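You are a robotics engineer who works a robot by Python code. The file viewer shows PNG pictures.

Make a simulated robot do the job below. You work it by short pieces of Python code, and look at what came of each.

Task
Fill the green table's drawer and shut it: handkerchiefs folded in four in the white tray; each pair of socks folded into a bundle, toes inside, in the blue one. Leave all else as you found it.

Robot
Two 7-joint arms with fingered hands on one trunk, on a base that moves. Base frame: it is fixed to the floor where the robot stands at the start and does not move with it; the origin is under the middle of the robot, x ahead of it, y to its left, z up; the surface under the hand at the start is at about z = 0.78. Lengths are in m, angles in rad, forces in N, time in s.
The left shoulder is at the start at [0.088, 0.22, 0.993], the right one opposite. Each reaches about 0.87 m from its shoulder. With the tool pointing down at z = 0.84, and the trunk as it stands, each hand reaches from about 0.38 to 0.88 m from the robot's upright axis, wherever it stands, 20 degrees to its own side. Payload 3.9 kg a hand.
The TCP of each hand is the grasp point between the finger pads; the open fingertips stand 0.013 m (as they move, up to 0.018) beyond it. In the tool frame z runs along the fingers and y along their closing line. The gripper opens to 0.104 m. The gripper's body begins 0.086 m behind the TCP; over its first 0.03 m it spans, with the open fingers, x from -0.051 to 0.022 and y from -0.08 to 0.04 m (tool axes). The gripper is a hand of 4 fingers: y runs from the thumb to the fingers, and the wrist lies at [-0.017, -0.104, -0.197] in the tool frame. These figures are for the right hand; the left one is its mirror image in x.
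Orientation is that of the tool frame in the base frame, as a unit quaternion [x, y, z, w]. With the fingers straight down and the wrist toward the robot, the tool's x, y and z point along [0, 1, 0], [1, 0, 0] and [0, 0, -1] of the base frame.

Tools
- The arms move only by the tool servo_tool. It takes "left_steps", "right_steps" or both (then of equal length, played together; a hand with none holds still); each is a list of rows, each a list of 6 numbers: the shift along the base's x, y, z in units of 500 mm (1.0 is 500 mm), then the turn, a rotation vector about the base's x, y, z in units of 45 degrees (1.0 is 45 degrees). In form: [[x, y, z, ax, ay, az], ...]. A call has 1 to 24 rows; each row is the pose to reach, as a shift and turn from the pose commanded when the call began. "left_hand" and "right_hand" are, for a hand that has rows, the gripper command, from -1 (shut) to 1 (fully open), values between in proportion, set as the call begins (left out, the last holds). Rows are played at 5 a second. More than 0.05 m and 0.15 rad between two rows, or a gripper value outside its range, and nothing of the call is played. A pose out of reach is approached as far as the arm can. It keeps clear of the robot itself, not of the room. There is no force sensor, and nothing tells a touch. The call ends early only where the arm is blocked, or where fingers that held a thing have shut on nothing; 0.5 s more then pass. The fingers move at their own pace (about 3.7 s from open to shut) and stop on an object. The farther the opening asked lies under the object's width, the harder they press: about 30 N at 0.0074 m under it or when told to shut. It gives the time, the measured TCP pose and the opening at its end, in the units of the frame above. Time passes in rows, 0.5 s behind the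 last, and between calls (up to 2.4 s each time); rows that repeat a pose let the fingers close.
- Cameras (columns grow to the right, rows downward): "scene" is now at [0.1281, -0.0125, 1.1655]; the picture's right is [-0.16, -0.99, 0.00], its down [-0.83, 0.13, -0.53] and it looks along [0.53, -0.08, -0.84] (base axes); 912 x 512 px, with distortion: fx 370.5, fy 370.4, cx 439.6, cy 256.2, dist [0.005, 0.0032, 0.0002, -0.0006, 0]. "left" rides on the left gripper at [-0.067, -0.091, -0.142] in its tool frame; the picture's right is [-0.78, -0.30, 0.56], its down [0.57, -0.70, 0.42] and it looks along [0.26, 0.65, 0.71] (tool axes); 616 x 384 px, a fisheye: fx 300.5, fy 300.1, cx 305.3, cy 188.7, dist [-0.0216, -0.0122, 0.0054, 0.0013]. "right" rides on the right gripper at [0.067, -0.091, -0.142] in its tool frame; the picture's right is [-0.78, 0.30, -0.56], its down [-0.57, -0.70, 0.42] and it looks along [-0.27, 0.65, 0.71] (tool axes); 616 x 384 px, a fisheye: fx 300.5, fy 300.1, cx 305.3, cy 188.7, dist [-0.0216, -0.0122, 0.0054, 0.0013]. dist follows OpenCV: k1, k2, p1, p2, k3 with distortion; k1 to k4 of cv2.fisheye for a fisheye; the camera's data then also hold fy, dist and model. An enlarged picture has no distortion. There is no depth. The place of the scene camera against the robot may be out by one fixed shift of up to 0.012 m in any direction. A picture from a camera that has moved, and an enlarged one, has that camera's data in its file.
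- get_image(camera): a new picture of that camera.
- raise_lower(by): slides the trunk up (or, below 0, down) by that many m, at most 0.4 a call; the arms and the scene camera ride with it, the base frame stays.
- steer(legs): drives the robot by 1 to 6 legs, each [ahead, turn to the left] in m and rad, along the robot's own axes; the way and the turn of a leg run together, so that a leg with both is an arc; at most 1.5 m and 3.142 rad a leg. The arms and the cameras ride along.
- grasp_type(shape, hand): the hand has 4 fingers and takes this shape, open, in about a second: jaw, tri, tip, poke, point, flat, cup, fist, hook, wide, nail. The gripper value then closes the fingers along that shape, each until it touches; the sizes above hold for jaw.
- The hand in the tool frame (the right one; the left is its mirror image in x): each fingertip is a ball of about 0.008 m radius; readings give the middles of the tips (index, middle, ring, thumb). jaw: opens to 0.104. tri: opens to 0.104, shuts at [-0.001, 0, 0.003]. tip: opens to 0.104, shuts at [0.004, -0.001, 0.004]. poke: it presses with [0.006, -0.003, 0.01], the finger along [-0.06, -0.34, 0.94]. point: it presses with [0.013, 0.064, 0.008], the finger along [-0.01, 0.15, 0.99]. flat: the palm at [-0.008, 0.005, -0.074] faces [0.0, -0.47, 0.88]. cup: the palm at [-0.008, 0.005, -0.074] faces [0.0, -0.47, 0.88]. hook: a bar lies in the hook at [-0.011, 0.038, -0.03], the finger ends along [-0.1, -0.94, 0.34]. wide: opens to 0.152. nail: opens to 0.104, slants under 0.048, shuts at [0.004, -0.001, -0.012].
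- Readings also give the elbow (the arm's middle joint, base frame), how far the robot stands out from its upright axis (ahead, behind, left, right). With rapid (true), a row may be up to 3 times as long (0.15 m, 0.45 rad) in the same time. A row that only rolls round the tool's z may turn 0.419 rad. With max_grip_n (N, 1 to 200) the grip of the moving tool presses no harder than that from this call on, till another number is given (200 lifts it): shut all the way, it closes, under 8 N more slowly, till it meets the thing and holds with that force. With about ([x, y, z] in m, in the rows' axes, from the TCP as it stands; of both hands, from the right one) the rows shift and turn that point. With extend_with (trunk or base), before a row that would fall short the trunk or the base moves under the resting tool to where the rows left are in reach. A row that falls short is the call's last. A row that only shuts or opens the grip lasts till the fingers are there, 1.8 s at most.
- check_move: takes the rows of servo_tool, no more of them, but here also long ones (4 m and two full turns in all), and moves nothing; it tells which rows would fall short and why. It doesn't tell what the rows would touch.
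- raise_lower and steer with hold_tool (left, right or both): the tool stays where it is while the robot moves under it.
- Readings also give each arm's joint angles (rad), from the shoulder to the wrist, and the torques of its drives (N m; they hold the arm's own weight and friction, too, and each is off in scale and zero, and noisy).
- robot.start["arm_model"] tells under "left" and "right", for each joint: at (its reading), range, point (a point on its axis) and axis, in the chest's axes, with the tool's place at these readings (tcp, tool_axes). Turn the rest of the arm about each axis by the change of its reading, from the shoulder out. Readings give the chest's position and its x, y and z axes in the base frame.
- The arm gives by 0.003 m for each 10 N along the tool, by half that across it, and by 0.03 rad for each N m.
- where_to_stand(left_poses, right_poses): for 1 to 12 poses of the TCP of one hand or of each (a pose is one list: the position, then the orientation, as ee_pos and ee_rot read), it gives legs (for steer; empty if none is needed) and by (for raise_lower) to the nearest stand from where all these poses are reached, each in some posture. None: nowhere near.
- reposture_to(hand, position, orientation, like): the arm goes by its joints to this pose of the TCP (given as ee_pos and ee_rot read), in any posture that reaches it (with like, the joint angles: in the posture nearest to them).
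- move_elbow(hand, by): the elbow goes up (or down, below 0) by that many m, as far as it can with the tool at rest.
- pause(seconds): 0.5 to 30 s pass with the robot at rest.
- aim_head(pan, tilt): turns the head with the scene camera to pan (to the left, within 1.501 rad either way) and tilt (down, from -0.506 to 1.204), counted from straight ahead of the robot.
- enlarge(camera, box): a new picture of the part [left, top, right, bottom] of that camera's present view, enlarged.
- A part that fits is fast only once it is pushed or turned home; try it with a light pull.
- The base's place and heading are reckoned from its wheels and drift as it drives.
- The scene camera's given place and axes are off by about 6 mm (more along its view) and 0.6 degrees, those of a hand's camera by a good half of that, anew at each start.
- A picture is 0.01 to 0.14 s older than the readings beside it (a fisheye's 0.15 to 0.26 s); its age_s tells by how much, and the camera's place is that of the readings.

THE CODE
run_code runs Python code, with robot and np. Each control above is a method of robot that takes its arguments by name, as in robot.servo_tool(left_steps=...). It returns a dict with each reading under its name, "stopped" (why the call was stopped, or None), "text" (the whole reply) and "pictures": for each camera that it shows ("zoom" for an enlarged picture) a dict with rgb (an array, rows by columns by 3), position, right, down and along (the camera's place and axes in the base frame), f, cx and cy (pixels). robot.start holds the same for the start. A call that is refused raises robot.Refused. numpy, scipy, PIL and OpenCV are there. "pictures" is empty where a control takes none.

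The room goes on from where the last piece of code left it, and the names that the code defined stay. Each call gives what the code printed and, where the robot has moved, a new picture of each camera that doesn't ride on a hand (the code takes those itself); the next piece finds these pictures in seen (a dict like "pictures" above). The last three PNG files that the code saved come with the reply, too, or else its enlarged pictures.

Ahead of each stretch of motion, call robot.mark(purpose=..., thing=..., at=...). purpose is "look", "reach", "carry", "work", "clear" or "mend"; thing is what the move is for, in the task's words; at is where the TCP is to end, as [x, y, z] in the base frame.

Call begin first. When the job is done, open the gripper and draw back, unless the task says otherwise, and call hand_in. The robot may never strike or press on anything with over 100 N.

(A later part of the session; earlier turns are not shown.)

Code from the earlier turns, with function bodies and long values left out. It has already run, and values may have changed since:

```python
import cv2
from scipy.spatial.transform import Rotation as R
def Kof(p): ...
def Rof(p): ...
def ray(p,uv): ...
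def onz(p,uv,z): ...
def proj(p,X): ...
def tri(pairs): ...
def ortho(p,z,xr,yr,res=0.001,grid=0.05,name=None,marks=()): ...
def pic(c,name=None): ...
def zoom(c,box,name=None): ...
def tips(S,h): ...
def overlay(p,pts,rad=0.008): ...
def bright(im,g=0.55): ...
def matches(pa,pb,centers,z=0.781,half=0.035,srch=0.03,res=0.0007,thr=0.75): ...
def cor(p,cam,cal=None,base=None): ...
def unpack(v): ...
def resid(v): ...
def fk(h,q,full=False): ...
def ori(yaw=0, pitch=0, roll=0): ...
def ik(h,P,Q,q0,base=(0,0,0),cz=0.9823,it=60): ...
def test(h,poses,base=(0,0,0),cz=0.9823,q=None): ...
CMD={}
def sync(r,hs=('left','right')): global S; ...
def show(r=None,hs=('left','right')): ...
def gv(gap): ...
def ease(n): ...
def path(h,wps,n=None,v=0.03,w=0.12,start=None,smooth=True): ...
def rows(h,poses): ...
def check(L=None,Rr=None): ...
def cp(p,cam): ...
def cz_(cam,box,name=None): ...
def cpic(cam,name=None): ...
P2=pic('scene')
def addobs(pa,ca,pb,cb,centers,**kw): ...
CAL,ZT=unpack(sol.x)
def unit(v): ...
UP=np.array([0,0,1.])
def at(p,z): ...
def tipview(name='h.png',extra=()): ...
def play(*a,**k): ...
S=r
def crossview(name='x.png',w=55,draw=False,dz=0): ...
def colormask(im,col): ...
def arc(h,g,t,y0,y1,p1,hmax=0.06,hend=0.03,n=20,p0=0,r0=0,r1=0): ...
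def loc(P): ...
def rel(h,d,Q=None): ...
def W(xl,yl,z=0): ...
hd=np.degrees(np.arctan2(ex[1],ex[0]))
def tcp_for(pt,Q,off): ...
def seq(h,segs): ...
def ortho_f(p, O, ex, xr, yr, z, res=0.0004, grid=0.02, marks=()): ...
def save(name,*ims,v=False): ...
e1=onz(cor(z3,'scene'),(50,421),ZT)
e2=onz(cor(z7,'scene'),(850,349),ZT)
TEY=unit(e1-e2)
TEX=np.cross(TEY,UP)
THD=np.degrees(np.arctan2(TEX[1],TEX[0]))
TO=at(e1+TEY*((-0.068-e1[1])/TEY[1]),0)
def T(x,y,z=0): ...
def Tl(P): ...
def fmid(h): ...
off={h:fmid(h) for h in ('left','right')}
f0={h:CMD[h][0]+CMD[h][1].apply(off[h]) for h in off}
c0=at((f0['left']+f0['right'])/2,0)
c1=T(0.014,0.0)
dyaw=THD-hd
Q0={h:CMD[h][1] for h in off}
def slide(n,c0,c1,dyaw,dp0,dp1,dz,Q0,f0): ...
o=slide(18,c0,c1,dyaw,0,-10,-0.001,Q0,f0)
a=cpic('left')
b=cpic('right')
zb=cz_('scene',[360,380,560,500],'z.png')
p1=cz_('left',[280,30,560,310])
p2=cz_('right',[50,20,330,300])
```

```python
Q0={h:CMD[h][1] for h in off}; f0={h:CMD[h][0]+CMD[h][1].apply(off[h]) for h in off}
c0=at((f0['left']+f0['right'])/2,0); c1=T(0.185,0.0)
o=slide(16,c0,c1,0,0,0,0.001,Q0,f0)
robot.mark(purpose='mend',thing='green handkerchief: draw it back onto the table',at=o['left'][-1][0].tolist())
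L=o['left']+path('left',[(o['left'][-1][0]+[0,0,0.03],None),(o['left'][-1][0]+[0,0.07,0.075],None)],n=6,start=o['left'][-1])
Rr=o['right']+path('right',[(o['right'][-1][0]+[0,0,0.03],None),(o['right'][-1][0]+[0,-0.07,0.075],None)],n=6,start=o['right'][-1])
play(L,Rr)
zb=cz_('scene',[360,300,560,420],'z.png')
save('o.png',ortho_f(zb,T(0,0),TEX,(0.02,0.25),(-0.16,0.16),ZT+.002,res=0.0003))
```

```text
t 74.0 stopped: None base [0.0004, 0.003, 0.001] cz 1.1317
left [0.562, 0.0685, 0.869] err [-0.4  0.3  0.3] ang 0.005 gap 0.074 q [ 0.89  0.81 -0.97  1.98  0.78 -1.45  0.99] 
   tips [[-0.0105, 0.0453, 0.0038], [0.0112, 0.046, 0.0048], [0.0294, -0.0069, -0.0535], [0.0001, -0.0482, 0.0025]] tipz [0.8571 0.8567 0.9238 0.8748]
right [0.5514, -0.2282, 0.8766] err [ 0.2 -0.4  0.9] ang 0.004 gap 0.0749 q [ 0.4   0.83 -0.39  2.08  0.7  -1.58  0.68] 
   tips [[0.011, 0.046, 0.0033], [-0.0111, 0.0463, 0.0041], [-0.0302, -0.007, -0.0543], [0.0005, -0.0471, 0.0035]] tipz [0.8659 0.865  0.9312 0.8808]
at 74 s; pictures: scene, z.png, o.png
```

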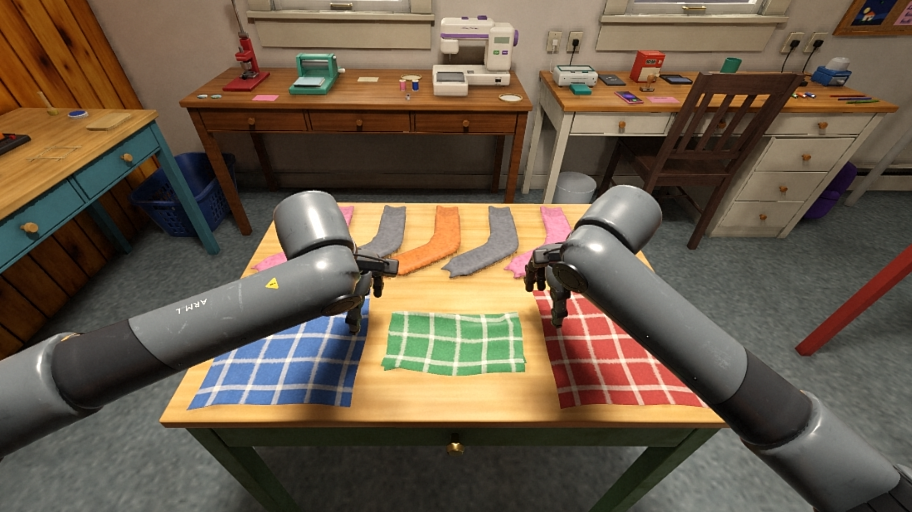

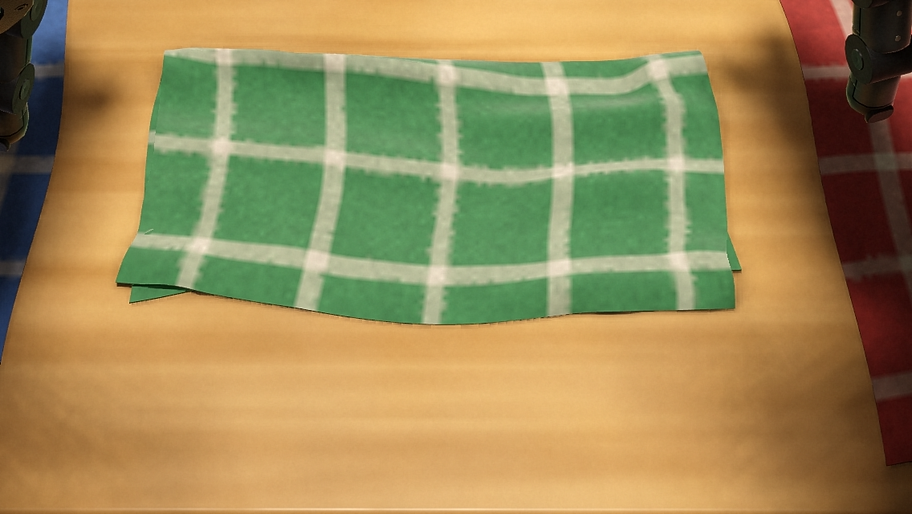

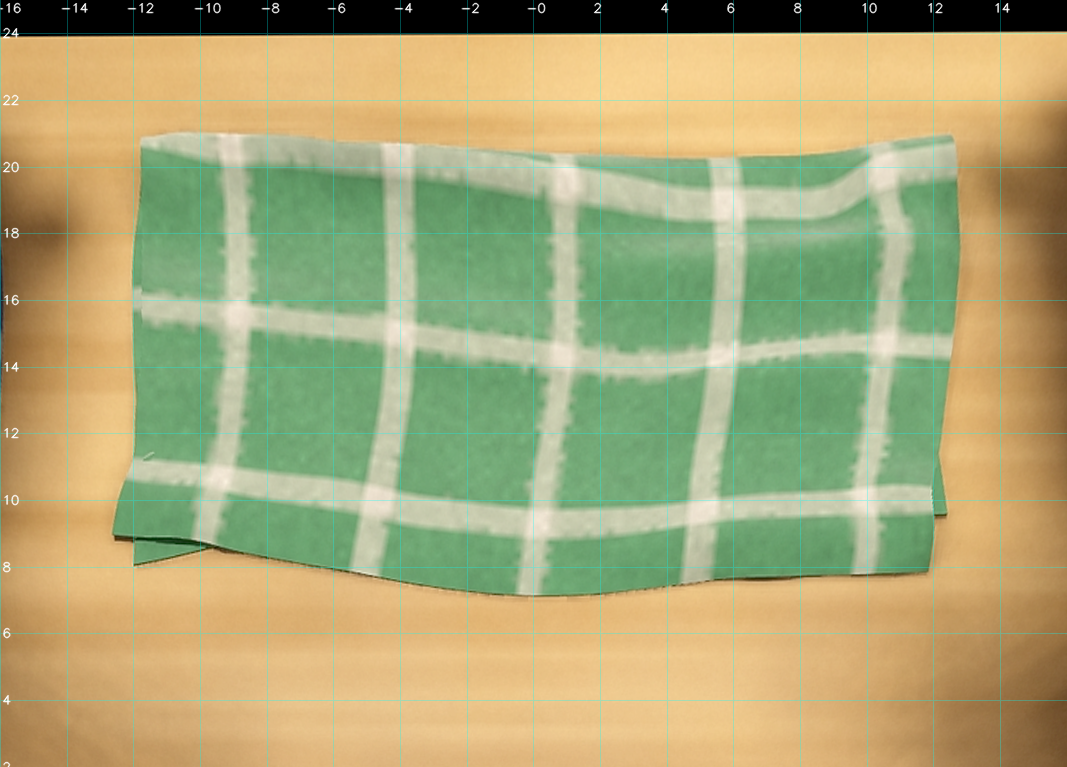

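```python
def cloth_mask(p,col,xr,yr,z=None,res=0.001):
    # in table frame; returns mask with axes xs (down), ys (left to right = decreasing T y)
    z=ZT+0.001 if z is None else z
    xs=np.arange(xr[1],xr[0],-res); ys=np.arange(yr[1],yr[0],-res)
    XX,YY=np.meshgrid(xs,ys,indexing='ij')
    P=at(TO,z)+XX.reshape(-1,1)*TEX+YY.reshape(-1,1)*TEY
    uv=proj(p,P).astype(np.float32)
    im=cv2.remap(np.ascontiguousarray(p['rgb']),uv[:,0].reshape(XX.shape),uv[:,1].reshape(XX.shape),cv2.INTER_CUBIC)
    m=cv2.morphologyEx(np.pad(colormask(im,col),20),cv2.MORPH_CLOSE,np.ones((17,17),np.uint8))[20:-20,20:-20]
    n,lab,st,_=cv2.connectedComponentsWithStats(m); k=1+np.argmax(st[1:,4])
    return (lab==k),xs,ys,im
def spans(m,xs,ys,yq=(),xq=()):
    out={}
    for y in yq:
        j=np.argmin(abs(ys-y)); i=np.where(m[:,j])[0]; out['y%.3f'%y]=(round(xs[i[-1]],4),round(xs[i[0]],4))
    for x in xq:
        i=np.argmin(abs(xs-x)); j=np.where(m[i])[0]; out['x%.3f'%x]=(round(ys[j[-1]],4),round(ys[j[0]],4))
    return {k:(float(a),float(b),round(float(a+b)/2,4)) for k,(a,b) in out.items()}
C2=cor(P2,'scene')
m,xs,ys,im=cloth_mask(C2,'blue',(0,0.3),(0.13,0.44)); print(spans(m,xs,ys,[0.175,0.19,0.24,0.29,0.34,0.39,0.402],[0.05,0.1,0.145,0.19,0.25]))
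m2,xs2,ys2,im2=cloth_mask(C2,'red',(0,0.3),(-0.44,-0.13)); print(spans(m2,xs2,ys2,[-0.18,-0.195,-0.24,-0.29,-0.34,-0.385,-0.40],[0.05,0.1,0.145,0.19,0.25]))
def outline(im,m):
    im=im.copy(); cs,_=cv2.findContours(m.astype(np.uint8),cv2.RETR_EXTERNAL,cv2.CHAIN_APPROX_NONE); cv2.drawContours(im,cs,-1,(0,0,0),1); return cv2.resize(im,None,fx=2,fy=2)
save('o.png',outline(im,m),outline(im2,m2))
```

```text
{'y0.175': (0.021, 0.268, 0.1445), 'y0.190': (0.023, 0.266, 0.1445), 'y0.240': (0.026, 0.267, 0.1465), 'y0.290': (0.024, 0.273, 0.1485), 'y0.340': (0.026, 0.267, 0.1465), 'y0.390': (0.025, 0.264, 0.1445), 'y0.402': (0.019, 0.264, 0.1415), 'x0.050': (0.169, 0.411, 0.29), 'x0.100': (0.168, 0.412, 0.29), 'x0.145': (0.163, 0.411, 0.287), 'x0.190': (0.164, 0.409, 0.2865), 'x0.250': (0.17, 0.411, 0.2905)}
{'y-0.180': (0.021, 0.266, 0.1435), 'y-0.195': (0.024, 0.266, 0.145), 'y-0.240': (0.026, 0.269, 0.1475), 'y-0.290': (0.024, 0.272, 0.148), 'y-0.340': (0.025, 0.266, 0.1455), 'y-0.385': (0.022, 0.265, 0.1435), 'y-0.400': (0.019, 0.265, 0.142), 'x0.050': (-0.409, -0.167, -0.288), 'x0.100': (-0.412, -0.167, -0.2895), 'x0.145': (-0.417, -0.169, -0.293), 'x0.190': (-0.416, -0.172, -0.294), 'x0.250': (-0.412, -0.171, -0.2915)}
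at 74 s; pictures: o.png
```

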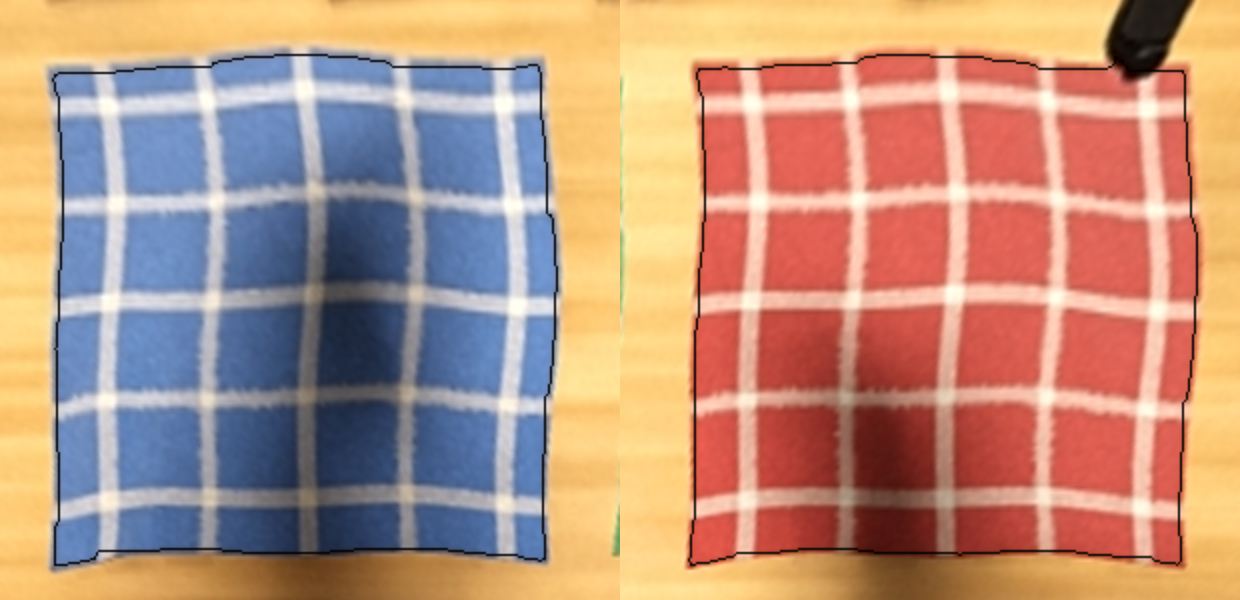

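```python
ZC={'left':0.7885,'right':0.7945}
def touchup(want=0.0023,hs=('left','right')):
    # returns corrected poses for a light, even pressure
    out={}
    for h in hs:
        e=S[h+'_ee_pos'][2]-CMD[h][0][2]
        out[h]=(CMD[h][0]+[0,0,(e-want) if e>0.0008 else -0.003],CMD[h][1])
    return out
cx_,cy_=0.145,0.289
QL=ori(THD-3,0,1.5); QR=ori(THD+3,0.5,0)
gL=T(cx_,cy_+0.1-0.002); gR=T(cx_,cy_-0.1+0.001)
L=seq('left',[([(at(gL,0.845),QL),(at(gL,ZC['left']-0.0025),QL)],18)])
Rr=seq('right',[([(at(gR+[0,-0.05,0],0.86),QR),(at(gR,0.83),QR),(at(gR,ZC['right']-0.0025),QR)],18)])
full=[(T(0.22,cy_-0.1,0.9),QR),(T(0.08,cy_-0.1,0.82),ori(THD+3,28))]
check(L,Rr); check([(T(0.22,cy_+0.1,0.9),QL),(T(0.08,cy_+0.1,0.815),ori(THD-3,28))],full)
```

```text
every row is in reach
left fingertips at the last pose, as now bent (base frame): [[0.629, 0.29, 0.782], [0.632, 0.312, 0.782], [0.581, 0.336, 0.841], [0.538, 0.313, 0.784]]
right fingertips at the last pose, as now bent (base frame): [[0.615, 0.12, 0.789], [0.615, 0.098, 0.789], [0.561, 0.08, 0.846], [0.522, 0.111, 0.789]]
every row is in reach
left fingertips at the last pose, as now bent (base frame): [[0.561, 0.297, 0.833], [0.564, 0.319, 0.833], [0.493, 0.348, 0.859], [0.48, 0.319, 0.791]]
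right fingertips at the last pose, as now bent (base frame): [[0.547, 0.124, 0.839], [0.546, 0.102, 0.839], [0.472, 0.085, 0.865], [0.464, 0.115, 0.796]]
at 74 s; pictures: scene
```

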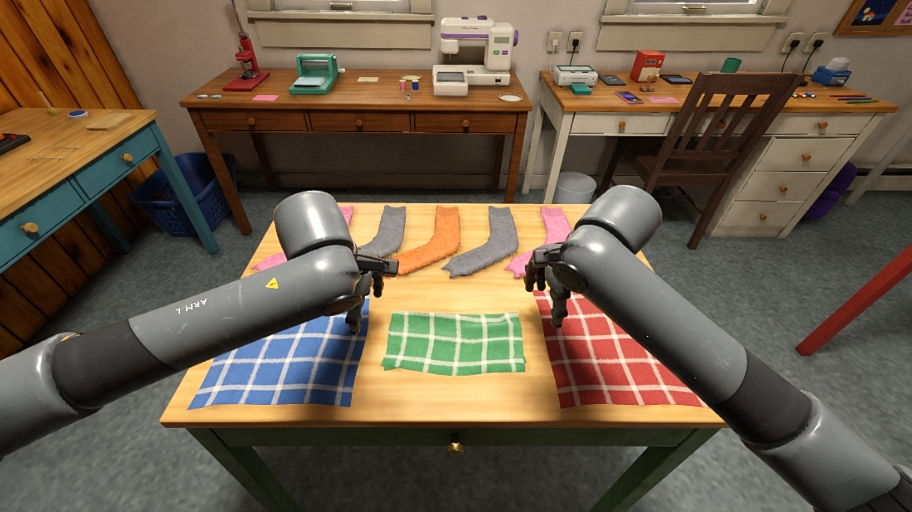

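```python
L=seq('left',[([(at(gL+[0,-0.04,0],0.845),QL),(at(gL,0.812),QL)],15),([(at(gL,ZC['left']-0.0025),QL)],4)])
Rr=seq('right',[([(at(gR+[0,-0.05,0],0.852),QR),(at(gR,0.818),QR)],15),([(at(gR,ZC['right']-0.0025),QR)],4)])
robot.mark(purpose='reach',thing='blue handkerchief, centre line',at=L[-1][0].tolist())
play(L,Rr,gl=0.07,gr=0.07)
def both(O,xr,yr,name='o.png',res=0.0005,z=None):
    global a,b
    a=cpic('left');b=cpic('right')
    mk=np.r_[tips(S,'left')[[0,1,3]]+CAL['left'][6:9],tips(S,'right')[[0,1,3]]+CAL['right'][6:9]]
    save(name,*[ortho_f(p,O,TEX,xr,yr,ZT+.001 if z is None else z,res=res,marks=mk) for p in (a,b)])
both(T(cx_,cy_),(-0.14,0.14),(-0.15,0.15)); px=crossview(w=60)
```

```text
t 78.3 stopped: None base [0.0004, 0.003, 0.001] cz 1.1324
left [0.5841, 0.3065, 0.7873] err [-0.6  0.1  1.3] ang 0.004 gap 0.0702 q [ 0.41  1.25 -0.78  1.92  0.7  -0.83  0.79] 
   tips [[-0.0112, 0.0432, 0.0046], [0.0105, 0.0427, 0.0036], [0.0304, -0.0069, -0.0523], [0.0001, -0.0441, 0.0027]] tipz [0.7826 0.7841 0.8403 0.7844]
right [0.5695, 0.1097, 0.7967] err [ 0.4 -0.3  4.7] ang 0.011 gap 0.0698 q [ 0.84  0.17 -1.12  1.5   0.18 -1.48  1.34] 
   tips [[0.0112, 0.0429, 0.0034], [-0.0116, 0.0427, 0.0027], [-0.0302, -0.007, -0.0543], [-0.0004, -0.0432, 0.0037]] tipz [0.7942 0.7948 0.8508 0.7921]
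at 78 s; pictures: scene, o.png, x.png
```

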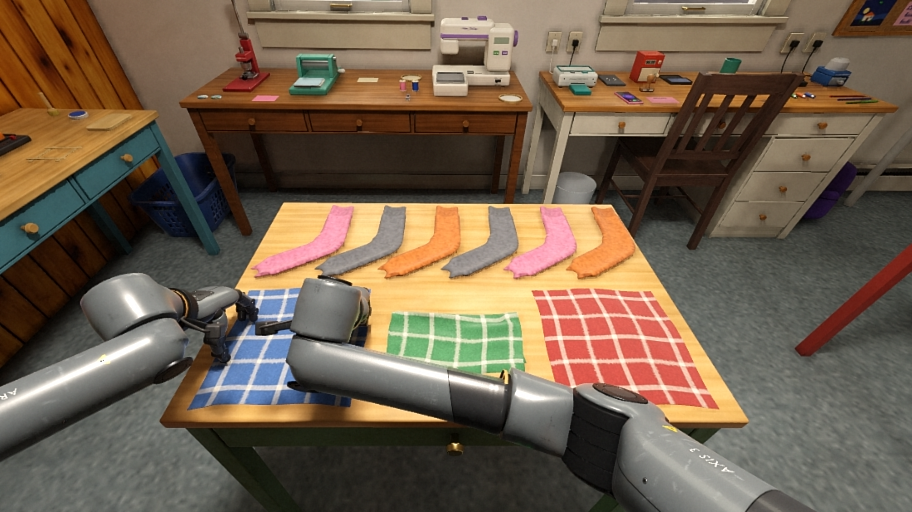

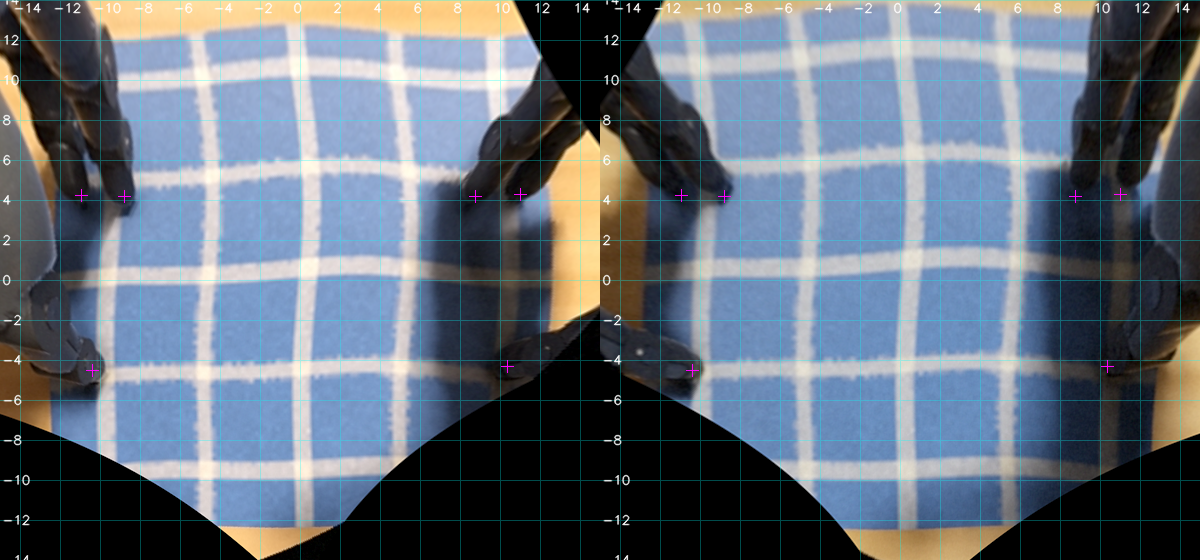

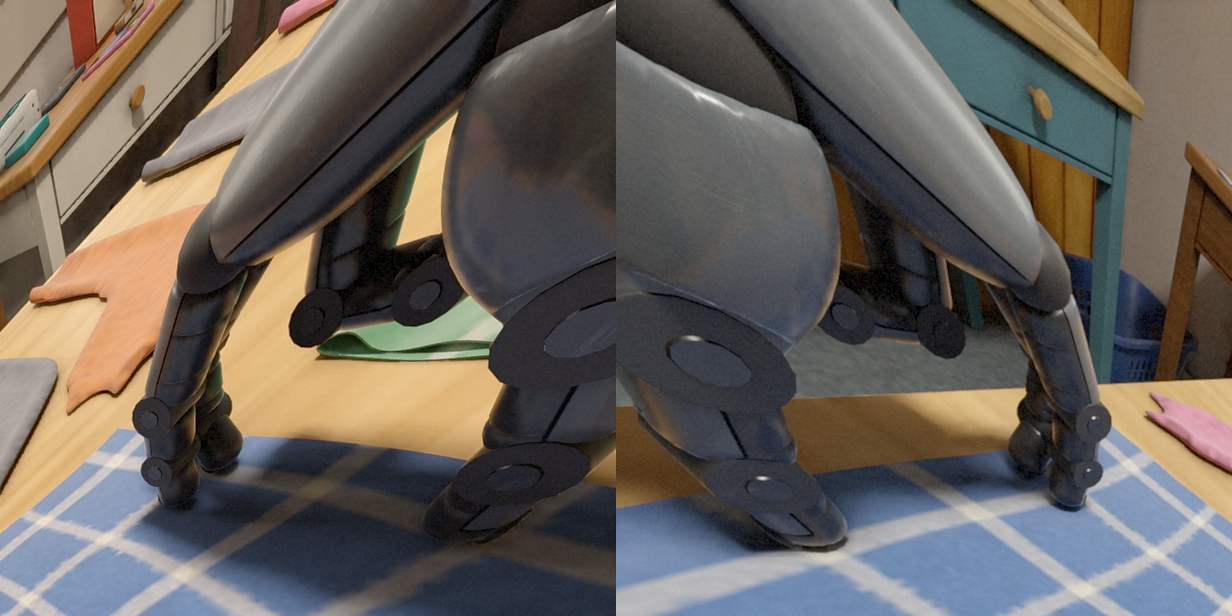

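```python
QL=ori(THD-3,0.7,0); QR=ori(THD+3,-1.0,0)
robot.mark(purpose='work',thing='blue handkerchief: pinch the centre line',at=at(gL,0.7848).tolist())
play([(at(gL,0.7848),QL)]*13,[(at(gR,0.7928),QR)]*13,gl=0,gr=0)
both(T(cx_,cy_),(-0.14,0.14),(-0.15,0.15)); px=crossview(w=60)
```

```text
t 81.4 stopped: None base [0.0004, 0.003, 0.001] cz 1.1323
left [0.5839, 0.3058, 0.7885] err [-0.8 -0.6  3.7] ang 0.003 gap 0.0 q [ 0.4   1.26 -0.77  1.92  0.72 -0.81  0.78] 
   tips [[-0.0071, 0.0002, 0.003], [0.0113, 0.0008, 0.0051], [0.0304, -0.0069, -0.0523], [0.0012, -0.0158, 0.0037]] tipz [0.7855 0.7834 0.8407 0.7846]
right [0.5697, 0.1103, 0.798] err [0.6 0.3 5.2] ang 0.016 gap 0.0 q [ 0.84  0.16 -1.1   1.49  0.2  -1.49  1.32] 
   tips [[0.0072, 0.0065, 0.0043], [-0.0107, 0.0048, 0.0047], [-0.0302, -0.007, -0.0543], [-0.0005, -0.0105, 0.0031]] tipz [0.7937 0.7932 0.8521 0.7949]
at 82 s; pictures: scene, o.png, x.png
```

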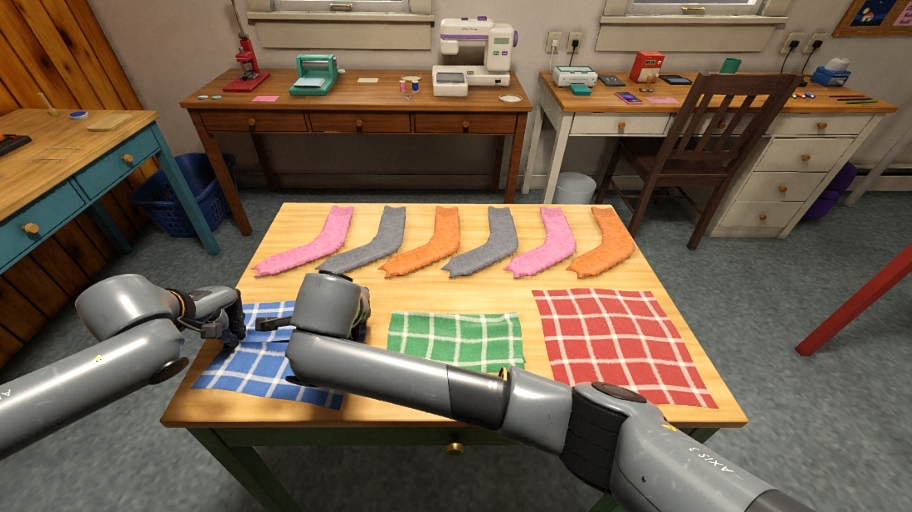

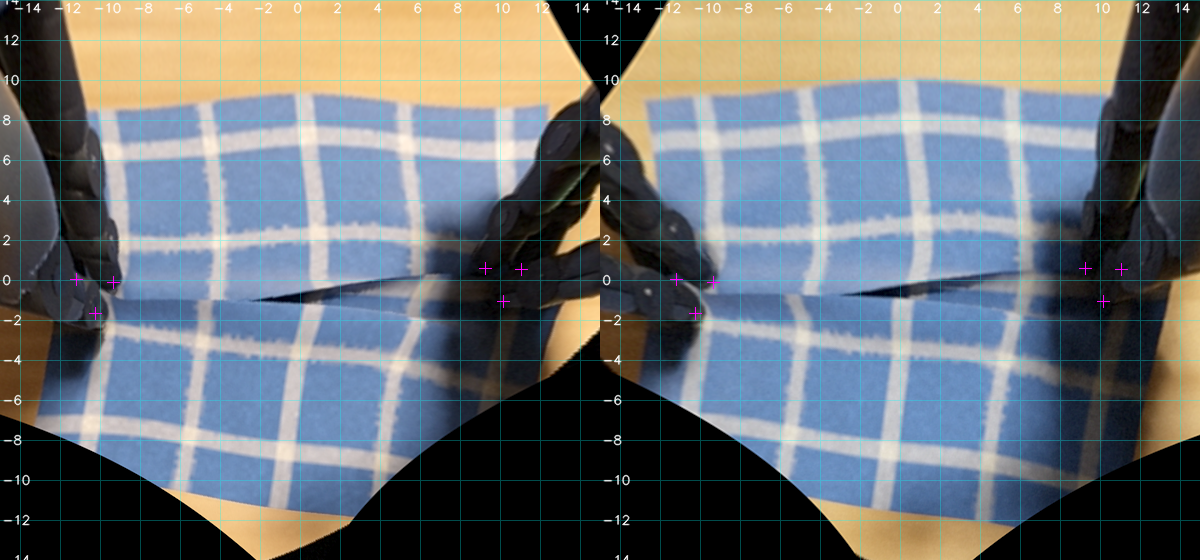

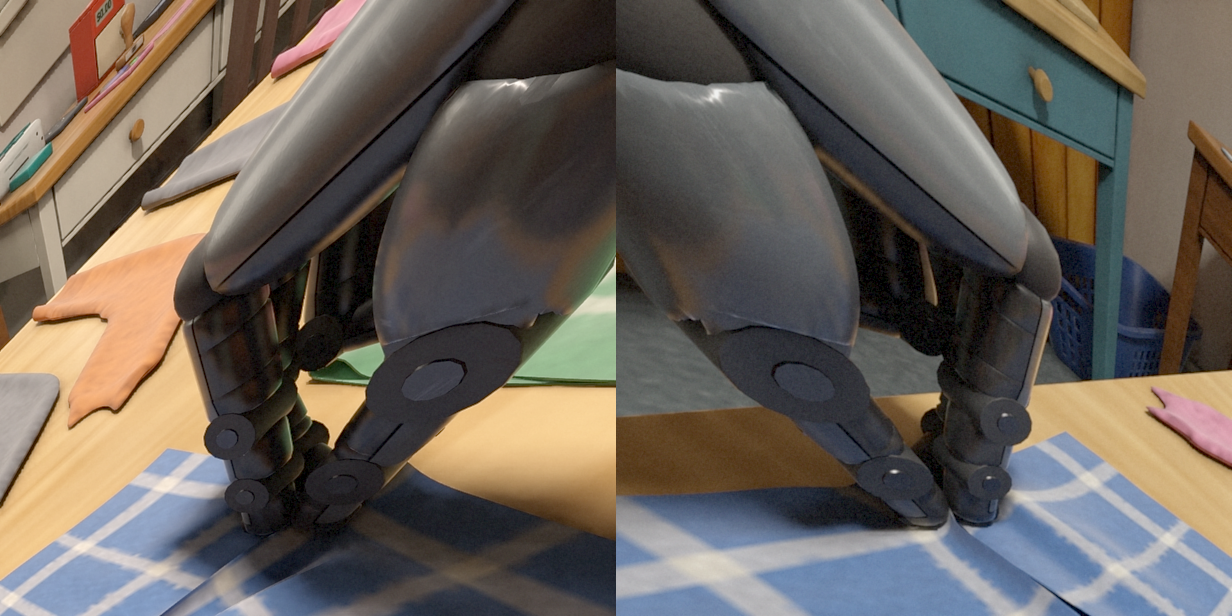

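```python
p0=cpic('left'); u,v=proj(p0,T(cx_,cy_-0.03,ZT))[0]; p1=cz_('left',[u-70,max(0,v-70),u+70,max(0,v-70)+140])
p0=cpic('right'); u,v=proj(p0,T(cx_,cy_-0.04,ZT))[0]; p2=cz_('right',[u-90,max(0,v-90),u+90,max(0,v-90)+180])
save('x.png',bright(p1['rgb'],.5),bright(p2['rgb'],.5))
zb=cz_('scene',[180,290,320,410]); save('z.png',bright(zb['rgb'],.6))
ps=tipview()
```

```text
at 82 s; pictures: x.png, z.png, h.png
```

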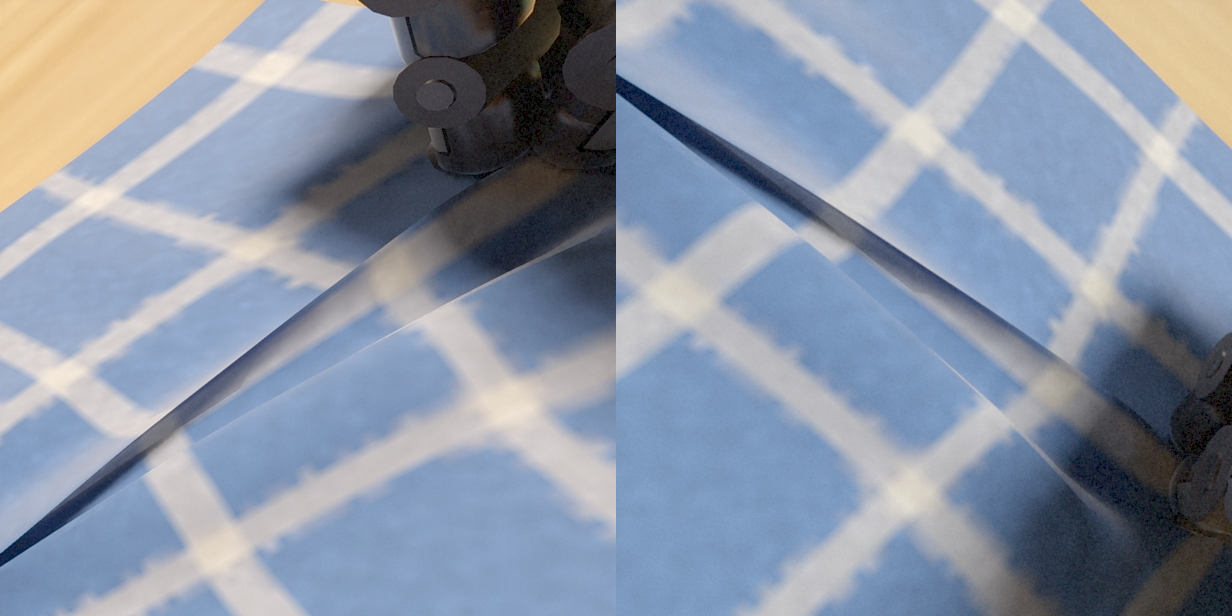

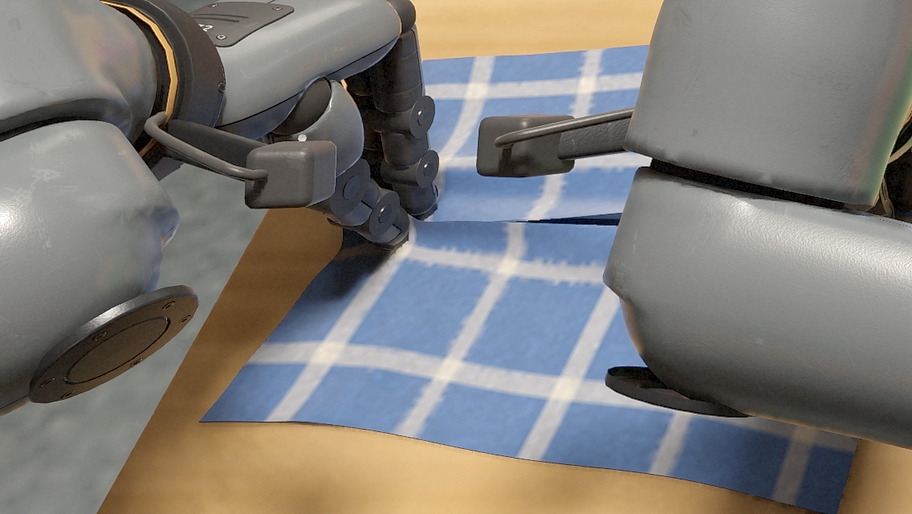

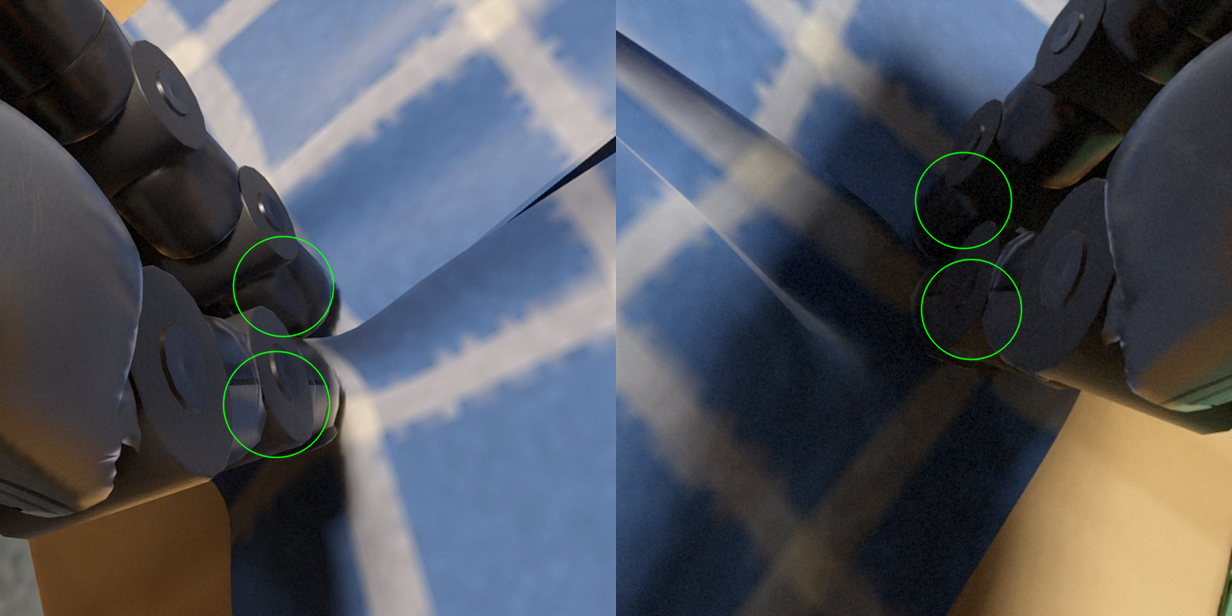

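```python
robot.mark(purpose='mend',thing='blue handkerchief: spread the flat pleat',at=at(gL,0.7865).tolist())
play([(at(gL,0.7868),QL)]*13,[(at(gR,0.7962),QR)]*13,gl=0.075,gr=0.075,max_grip_n=20)
both(T(cx_,cy_),(-0.14,0.14),(-0.15,0.15)); px=crossview(w=60)
```

```text
t 85.3 stopped: None base [0.0004, 0.003, 0.001] cz 1.1322
left [0.5844, 0.3068, 0.7872] err [-0.3  0.4  0.4] ang 0.002 gap 0.076 q [ 0.4   1.26 -0.77  1.92  0.72 -0.8   0.79] 
   tips [[-0.0107, 0.0451, 0.0042], [0.0103, 0.045, 0.0039], [0.0303, -0.0076, -0.0544], [-0.0003, -0.046, 0.0027]] tipz [0.7836 0.7839 0.8415 0.7839]
right [0.5693, 0.1103, 0.7981] err [0.2 0.3 1.9] ang 0.015 gap 0.0754 q [ 0.84  0.16 -1.1   1.49  0.2  -1.5   1.32] 
   tips [[0.0108, 0.0455, 0.0041], [-0.012, 0.0441, 0.0037], [-0.0302, -0.007, -0.0543], [0.0008, -0.047, 0.0031]] tipz [0.7939 0.7943 0.8524 0.7951]
at 85 s; pictures: scene, o.png, x.png
```

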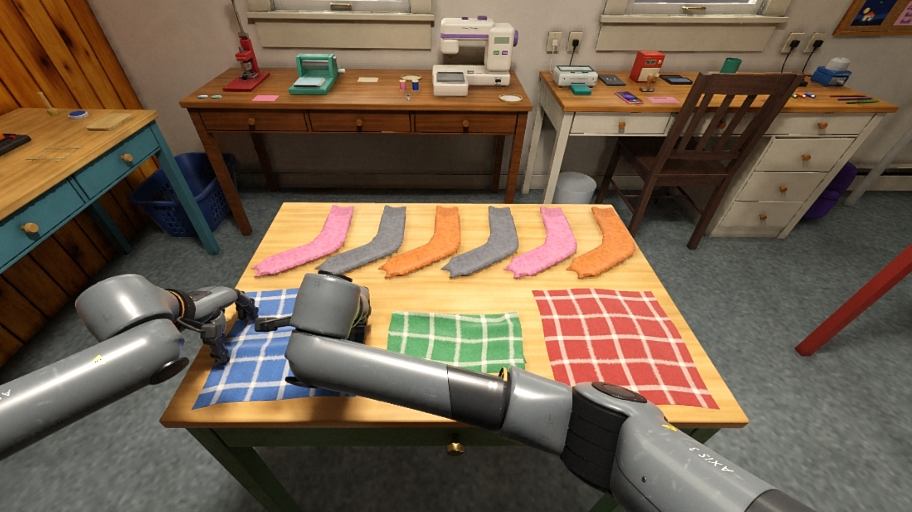

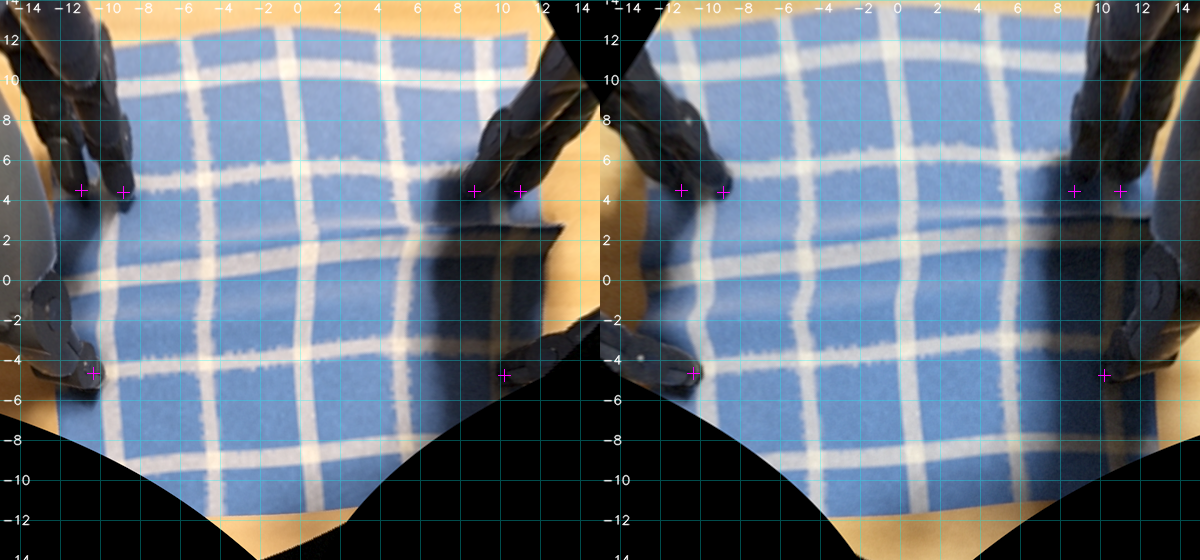

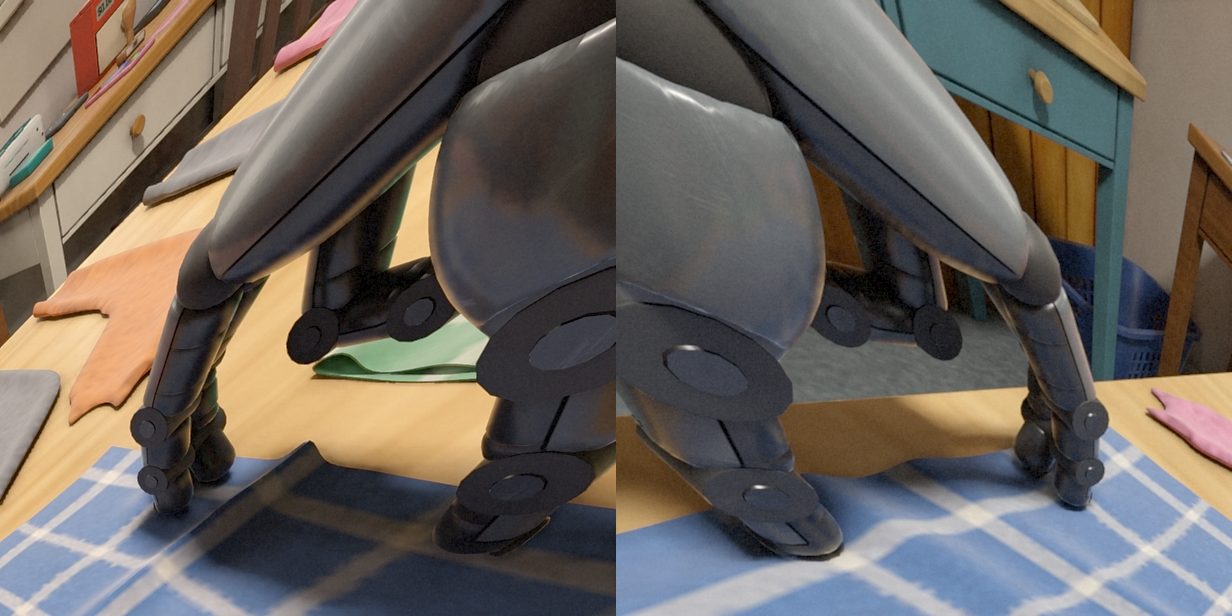

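```python
p0=cpic('left'); u,v=proj(p0,T(cx_+0.02,cy_-0.11,ZT))[0]; p1=cz_('left',[u-35,max(0,v-35),u+35,max(0,v-35)+70])
p0=cpic('right'); u,v=proj(p0,T(cx_,cy_+0.1,ZT))[0]; p2=cz_('right',[u-40,max(0,v-40),u+40,max(0,v-40)+80])
save('x.png',bright(p1['rgb'],.5),bright(p2['rgb'],.5))
p1=cz_('left',[270,120,520,370]); p2=cz_('right',[100,100,350,350])
save('h.png',bright(p1['rgb'],.5),bright(p2['rgb'],.5))
```

```text
at 85 s; pictures: x.png, h.png
```

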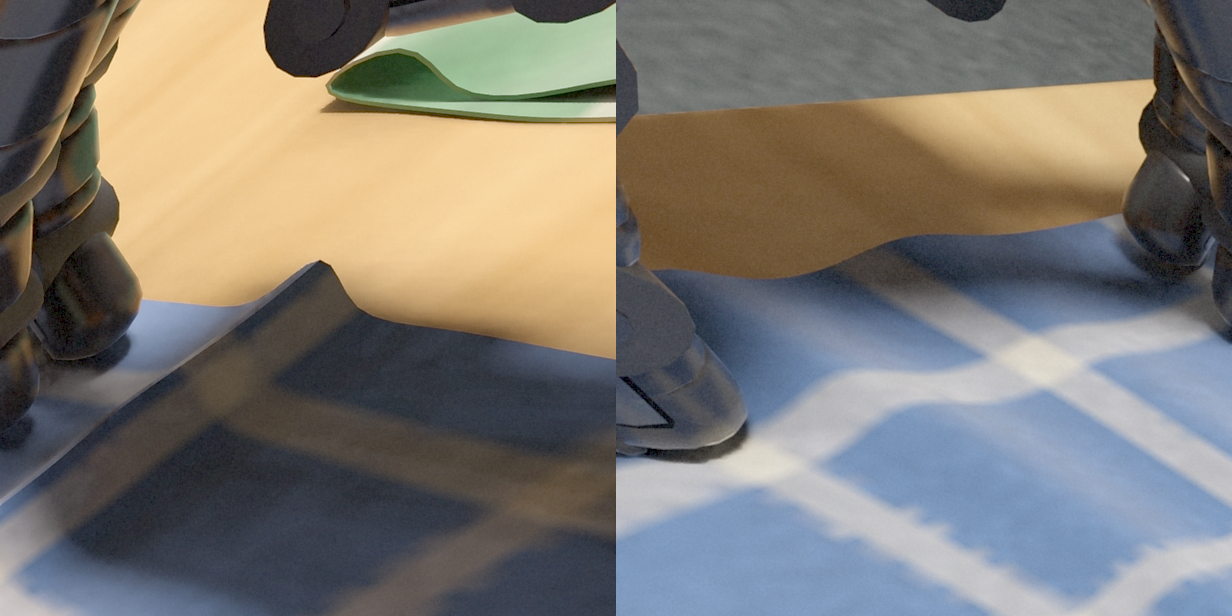

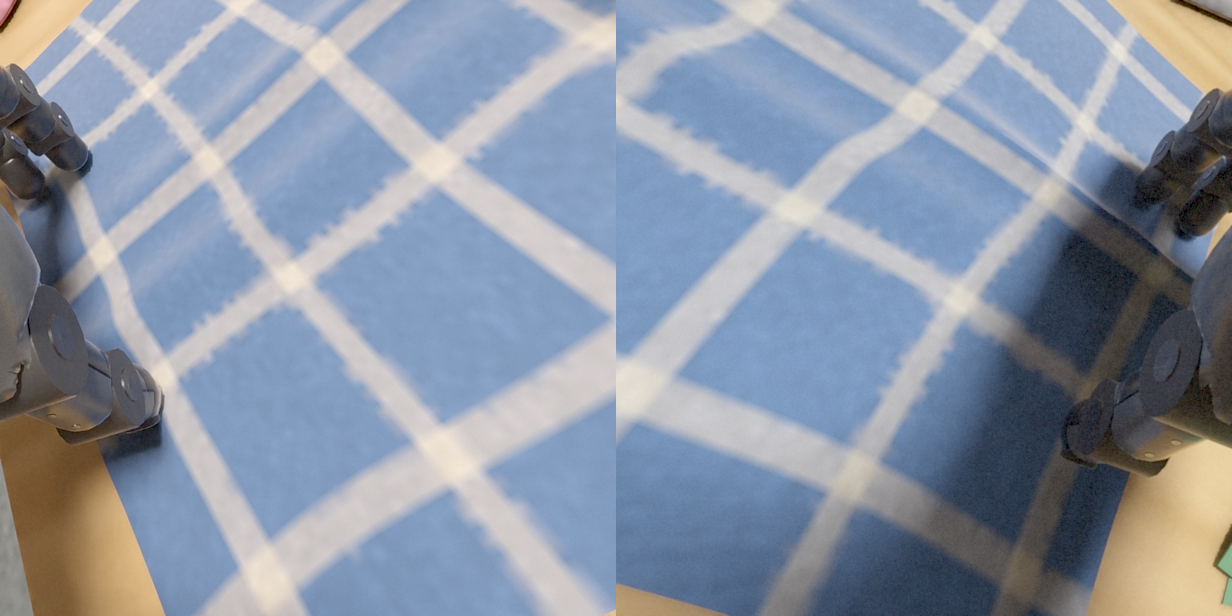

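```python
gR2=gR+0.0075*TEX
robot.mark(purpose='mend',thing='blue handkerchief: pinch the centre line anew',at=at(gR2,0.796).tolist())
play(None,[(at(gR,0.808),QR)]*2,quiet=True)
play(None,seq('right',[([(at(gR2,0.808),QR)],3),([(at(gR2,0.796),QR)],3)]),gr=0.058,quiet=True)
play([(at(gL,0.7858),QL)]*6,[(at(gR2,0.796),QR)]*6,gl=0.045,gr=0.032,max_grip_n=12)
both(T(cx_,cy_),(-0.14,0.14),(-0.15,0.15)); px=crossview(w=60)
```

```text
t 89.2 stopped: None base [0.0004, 0.003, 0.001] cz 1.1322
left [0.5843, 0.3069, 0.7868] err [-0.4  0.5  1. ] ang 0.002 gap 0.0304 q [ 0.4   1.26 -0.77  1.92  0.72 -0.8   0.79] 
   tips [[-0.0093, 0.0214, 0.0038], [0.0107, 0.0218, 0.0034], [0.0301, -0.0072, -0.0598], [-0.0003, -0.0214, 0.0016]] tipz [0.7833 0.7837 0.8465 0.7849]
right [0.5757, 0.109, 0.7977] err [-0.9 -0.4  1.7] ang 0.009 gap 0.0295 q [ 0.85  0.16 -1.09  1.47  0.21 -1.48  1.31] 
   tips [[0.0092, 0.0221, 0.0043], [-0.0111, 0.0225, 0.0036], [-0.0302, -0.007, -0.0543], [0.0002, -0.0237, 0.0035]] tipz [0.7932 0.7939 0.852  0.7944]
at 89 s; pictures: scene, o.png, x.png
```

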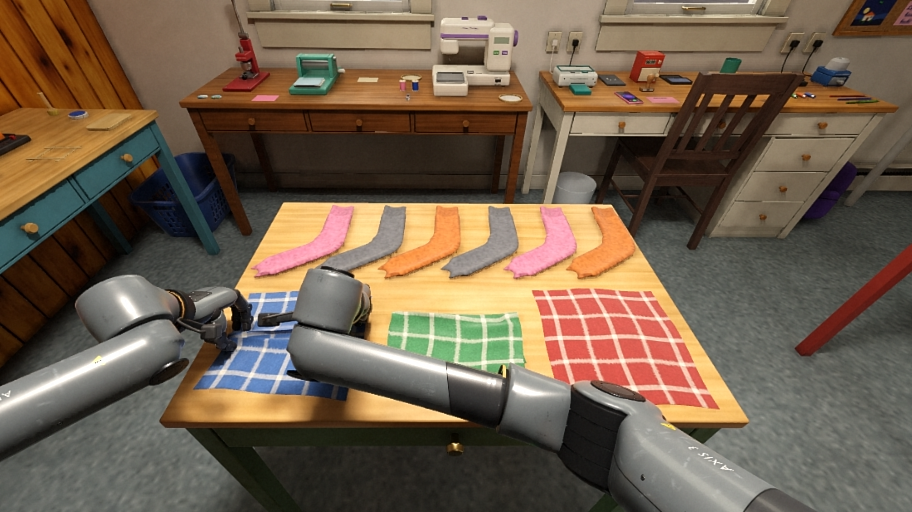

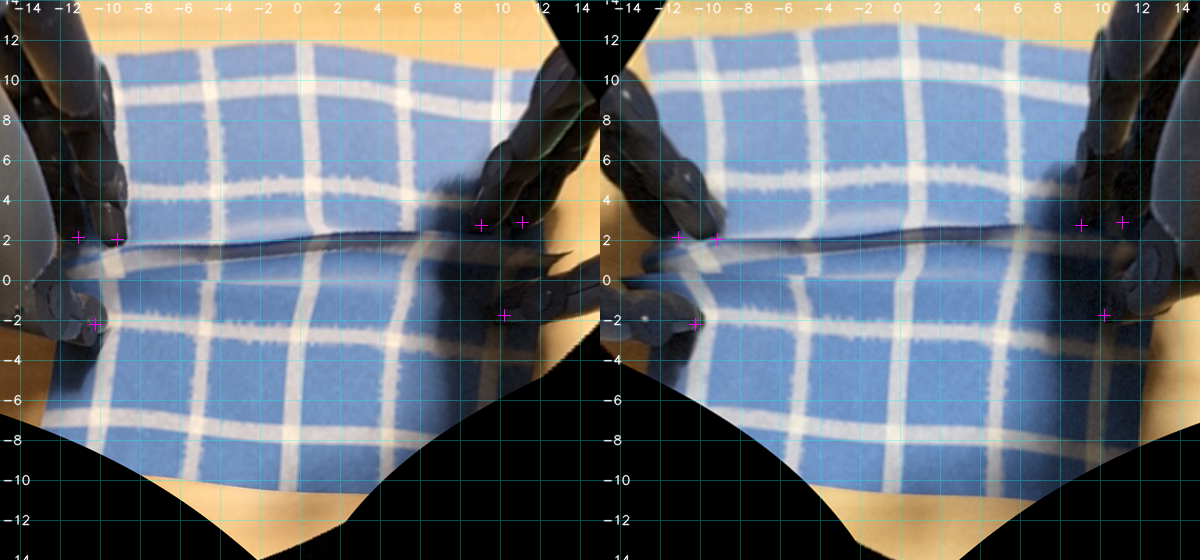

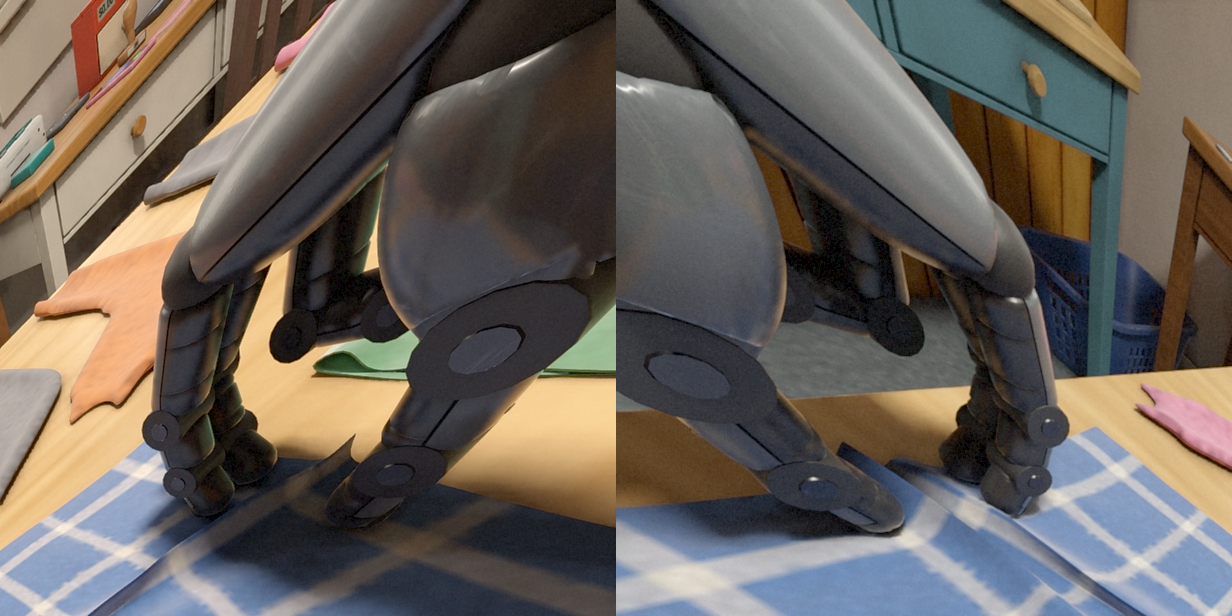

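```python
play([(at(gL,0.785),QL)]*6,[(at(gR2,0.7955),QR)]*6,gl=0,gr=0)
both(T(cx_,cy_),(-0.14,0.14),(-0.15,0.15)); px=crossview(w=45); ps=tipview()
```

```text
t 92.4 stopped: None base [0.0004, 0.003, 0.001] cz 1.1322
left [0.5851, 0.306, 0.7875] err [ 0.4 -0.4  2.5] ang 0.005 gap 0.005 q [ 0.4   1.26 -0.77  1.92  0.71 -0.8   0.79] 
   tips [[-0.0076, 0.0073, 0.0047], [0.0109, 0.0074, 0.0026], [0.0303, -0.0041, -0.0634], [-0.0008, -0.0081, 0.001]] tipz [0.7829 0.785  0.8509 0.7864]
right [0.5762, 0.1092, 0.7977] err [-0.4 -0.2  2.2] ang 0.009 gap 0.0 q [ 0.85  0.16 -1.09  1.46  0.21 -1.48  1.31] 
   tips [[0.0065, 0.0052, 0.0047], [-0.011, 0.0034, 0.0041], [-0.0309, -0.0059, -0.0634], [-0.0005, -0.009, 0.0039]] tipz [0.793  0.7935 0.8611 0.7939]
at 92 s; pictures: scene, o.png, x.png, h.png
```

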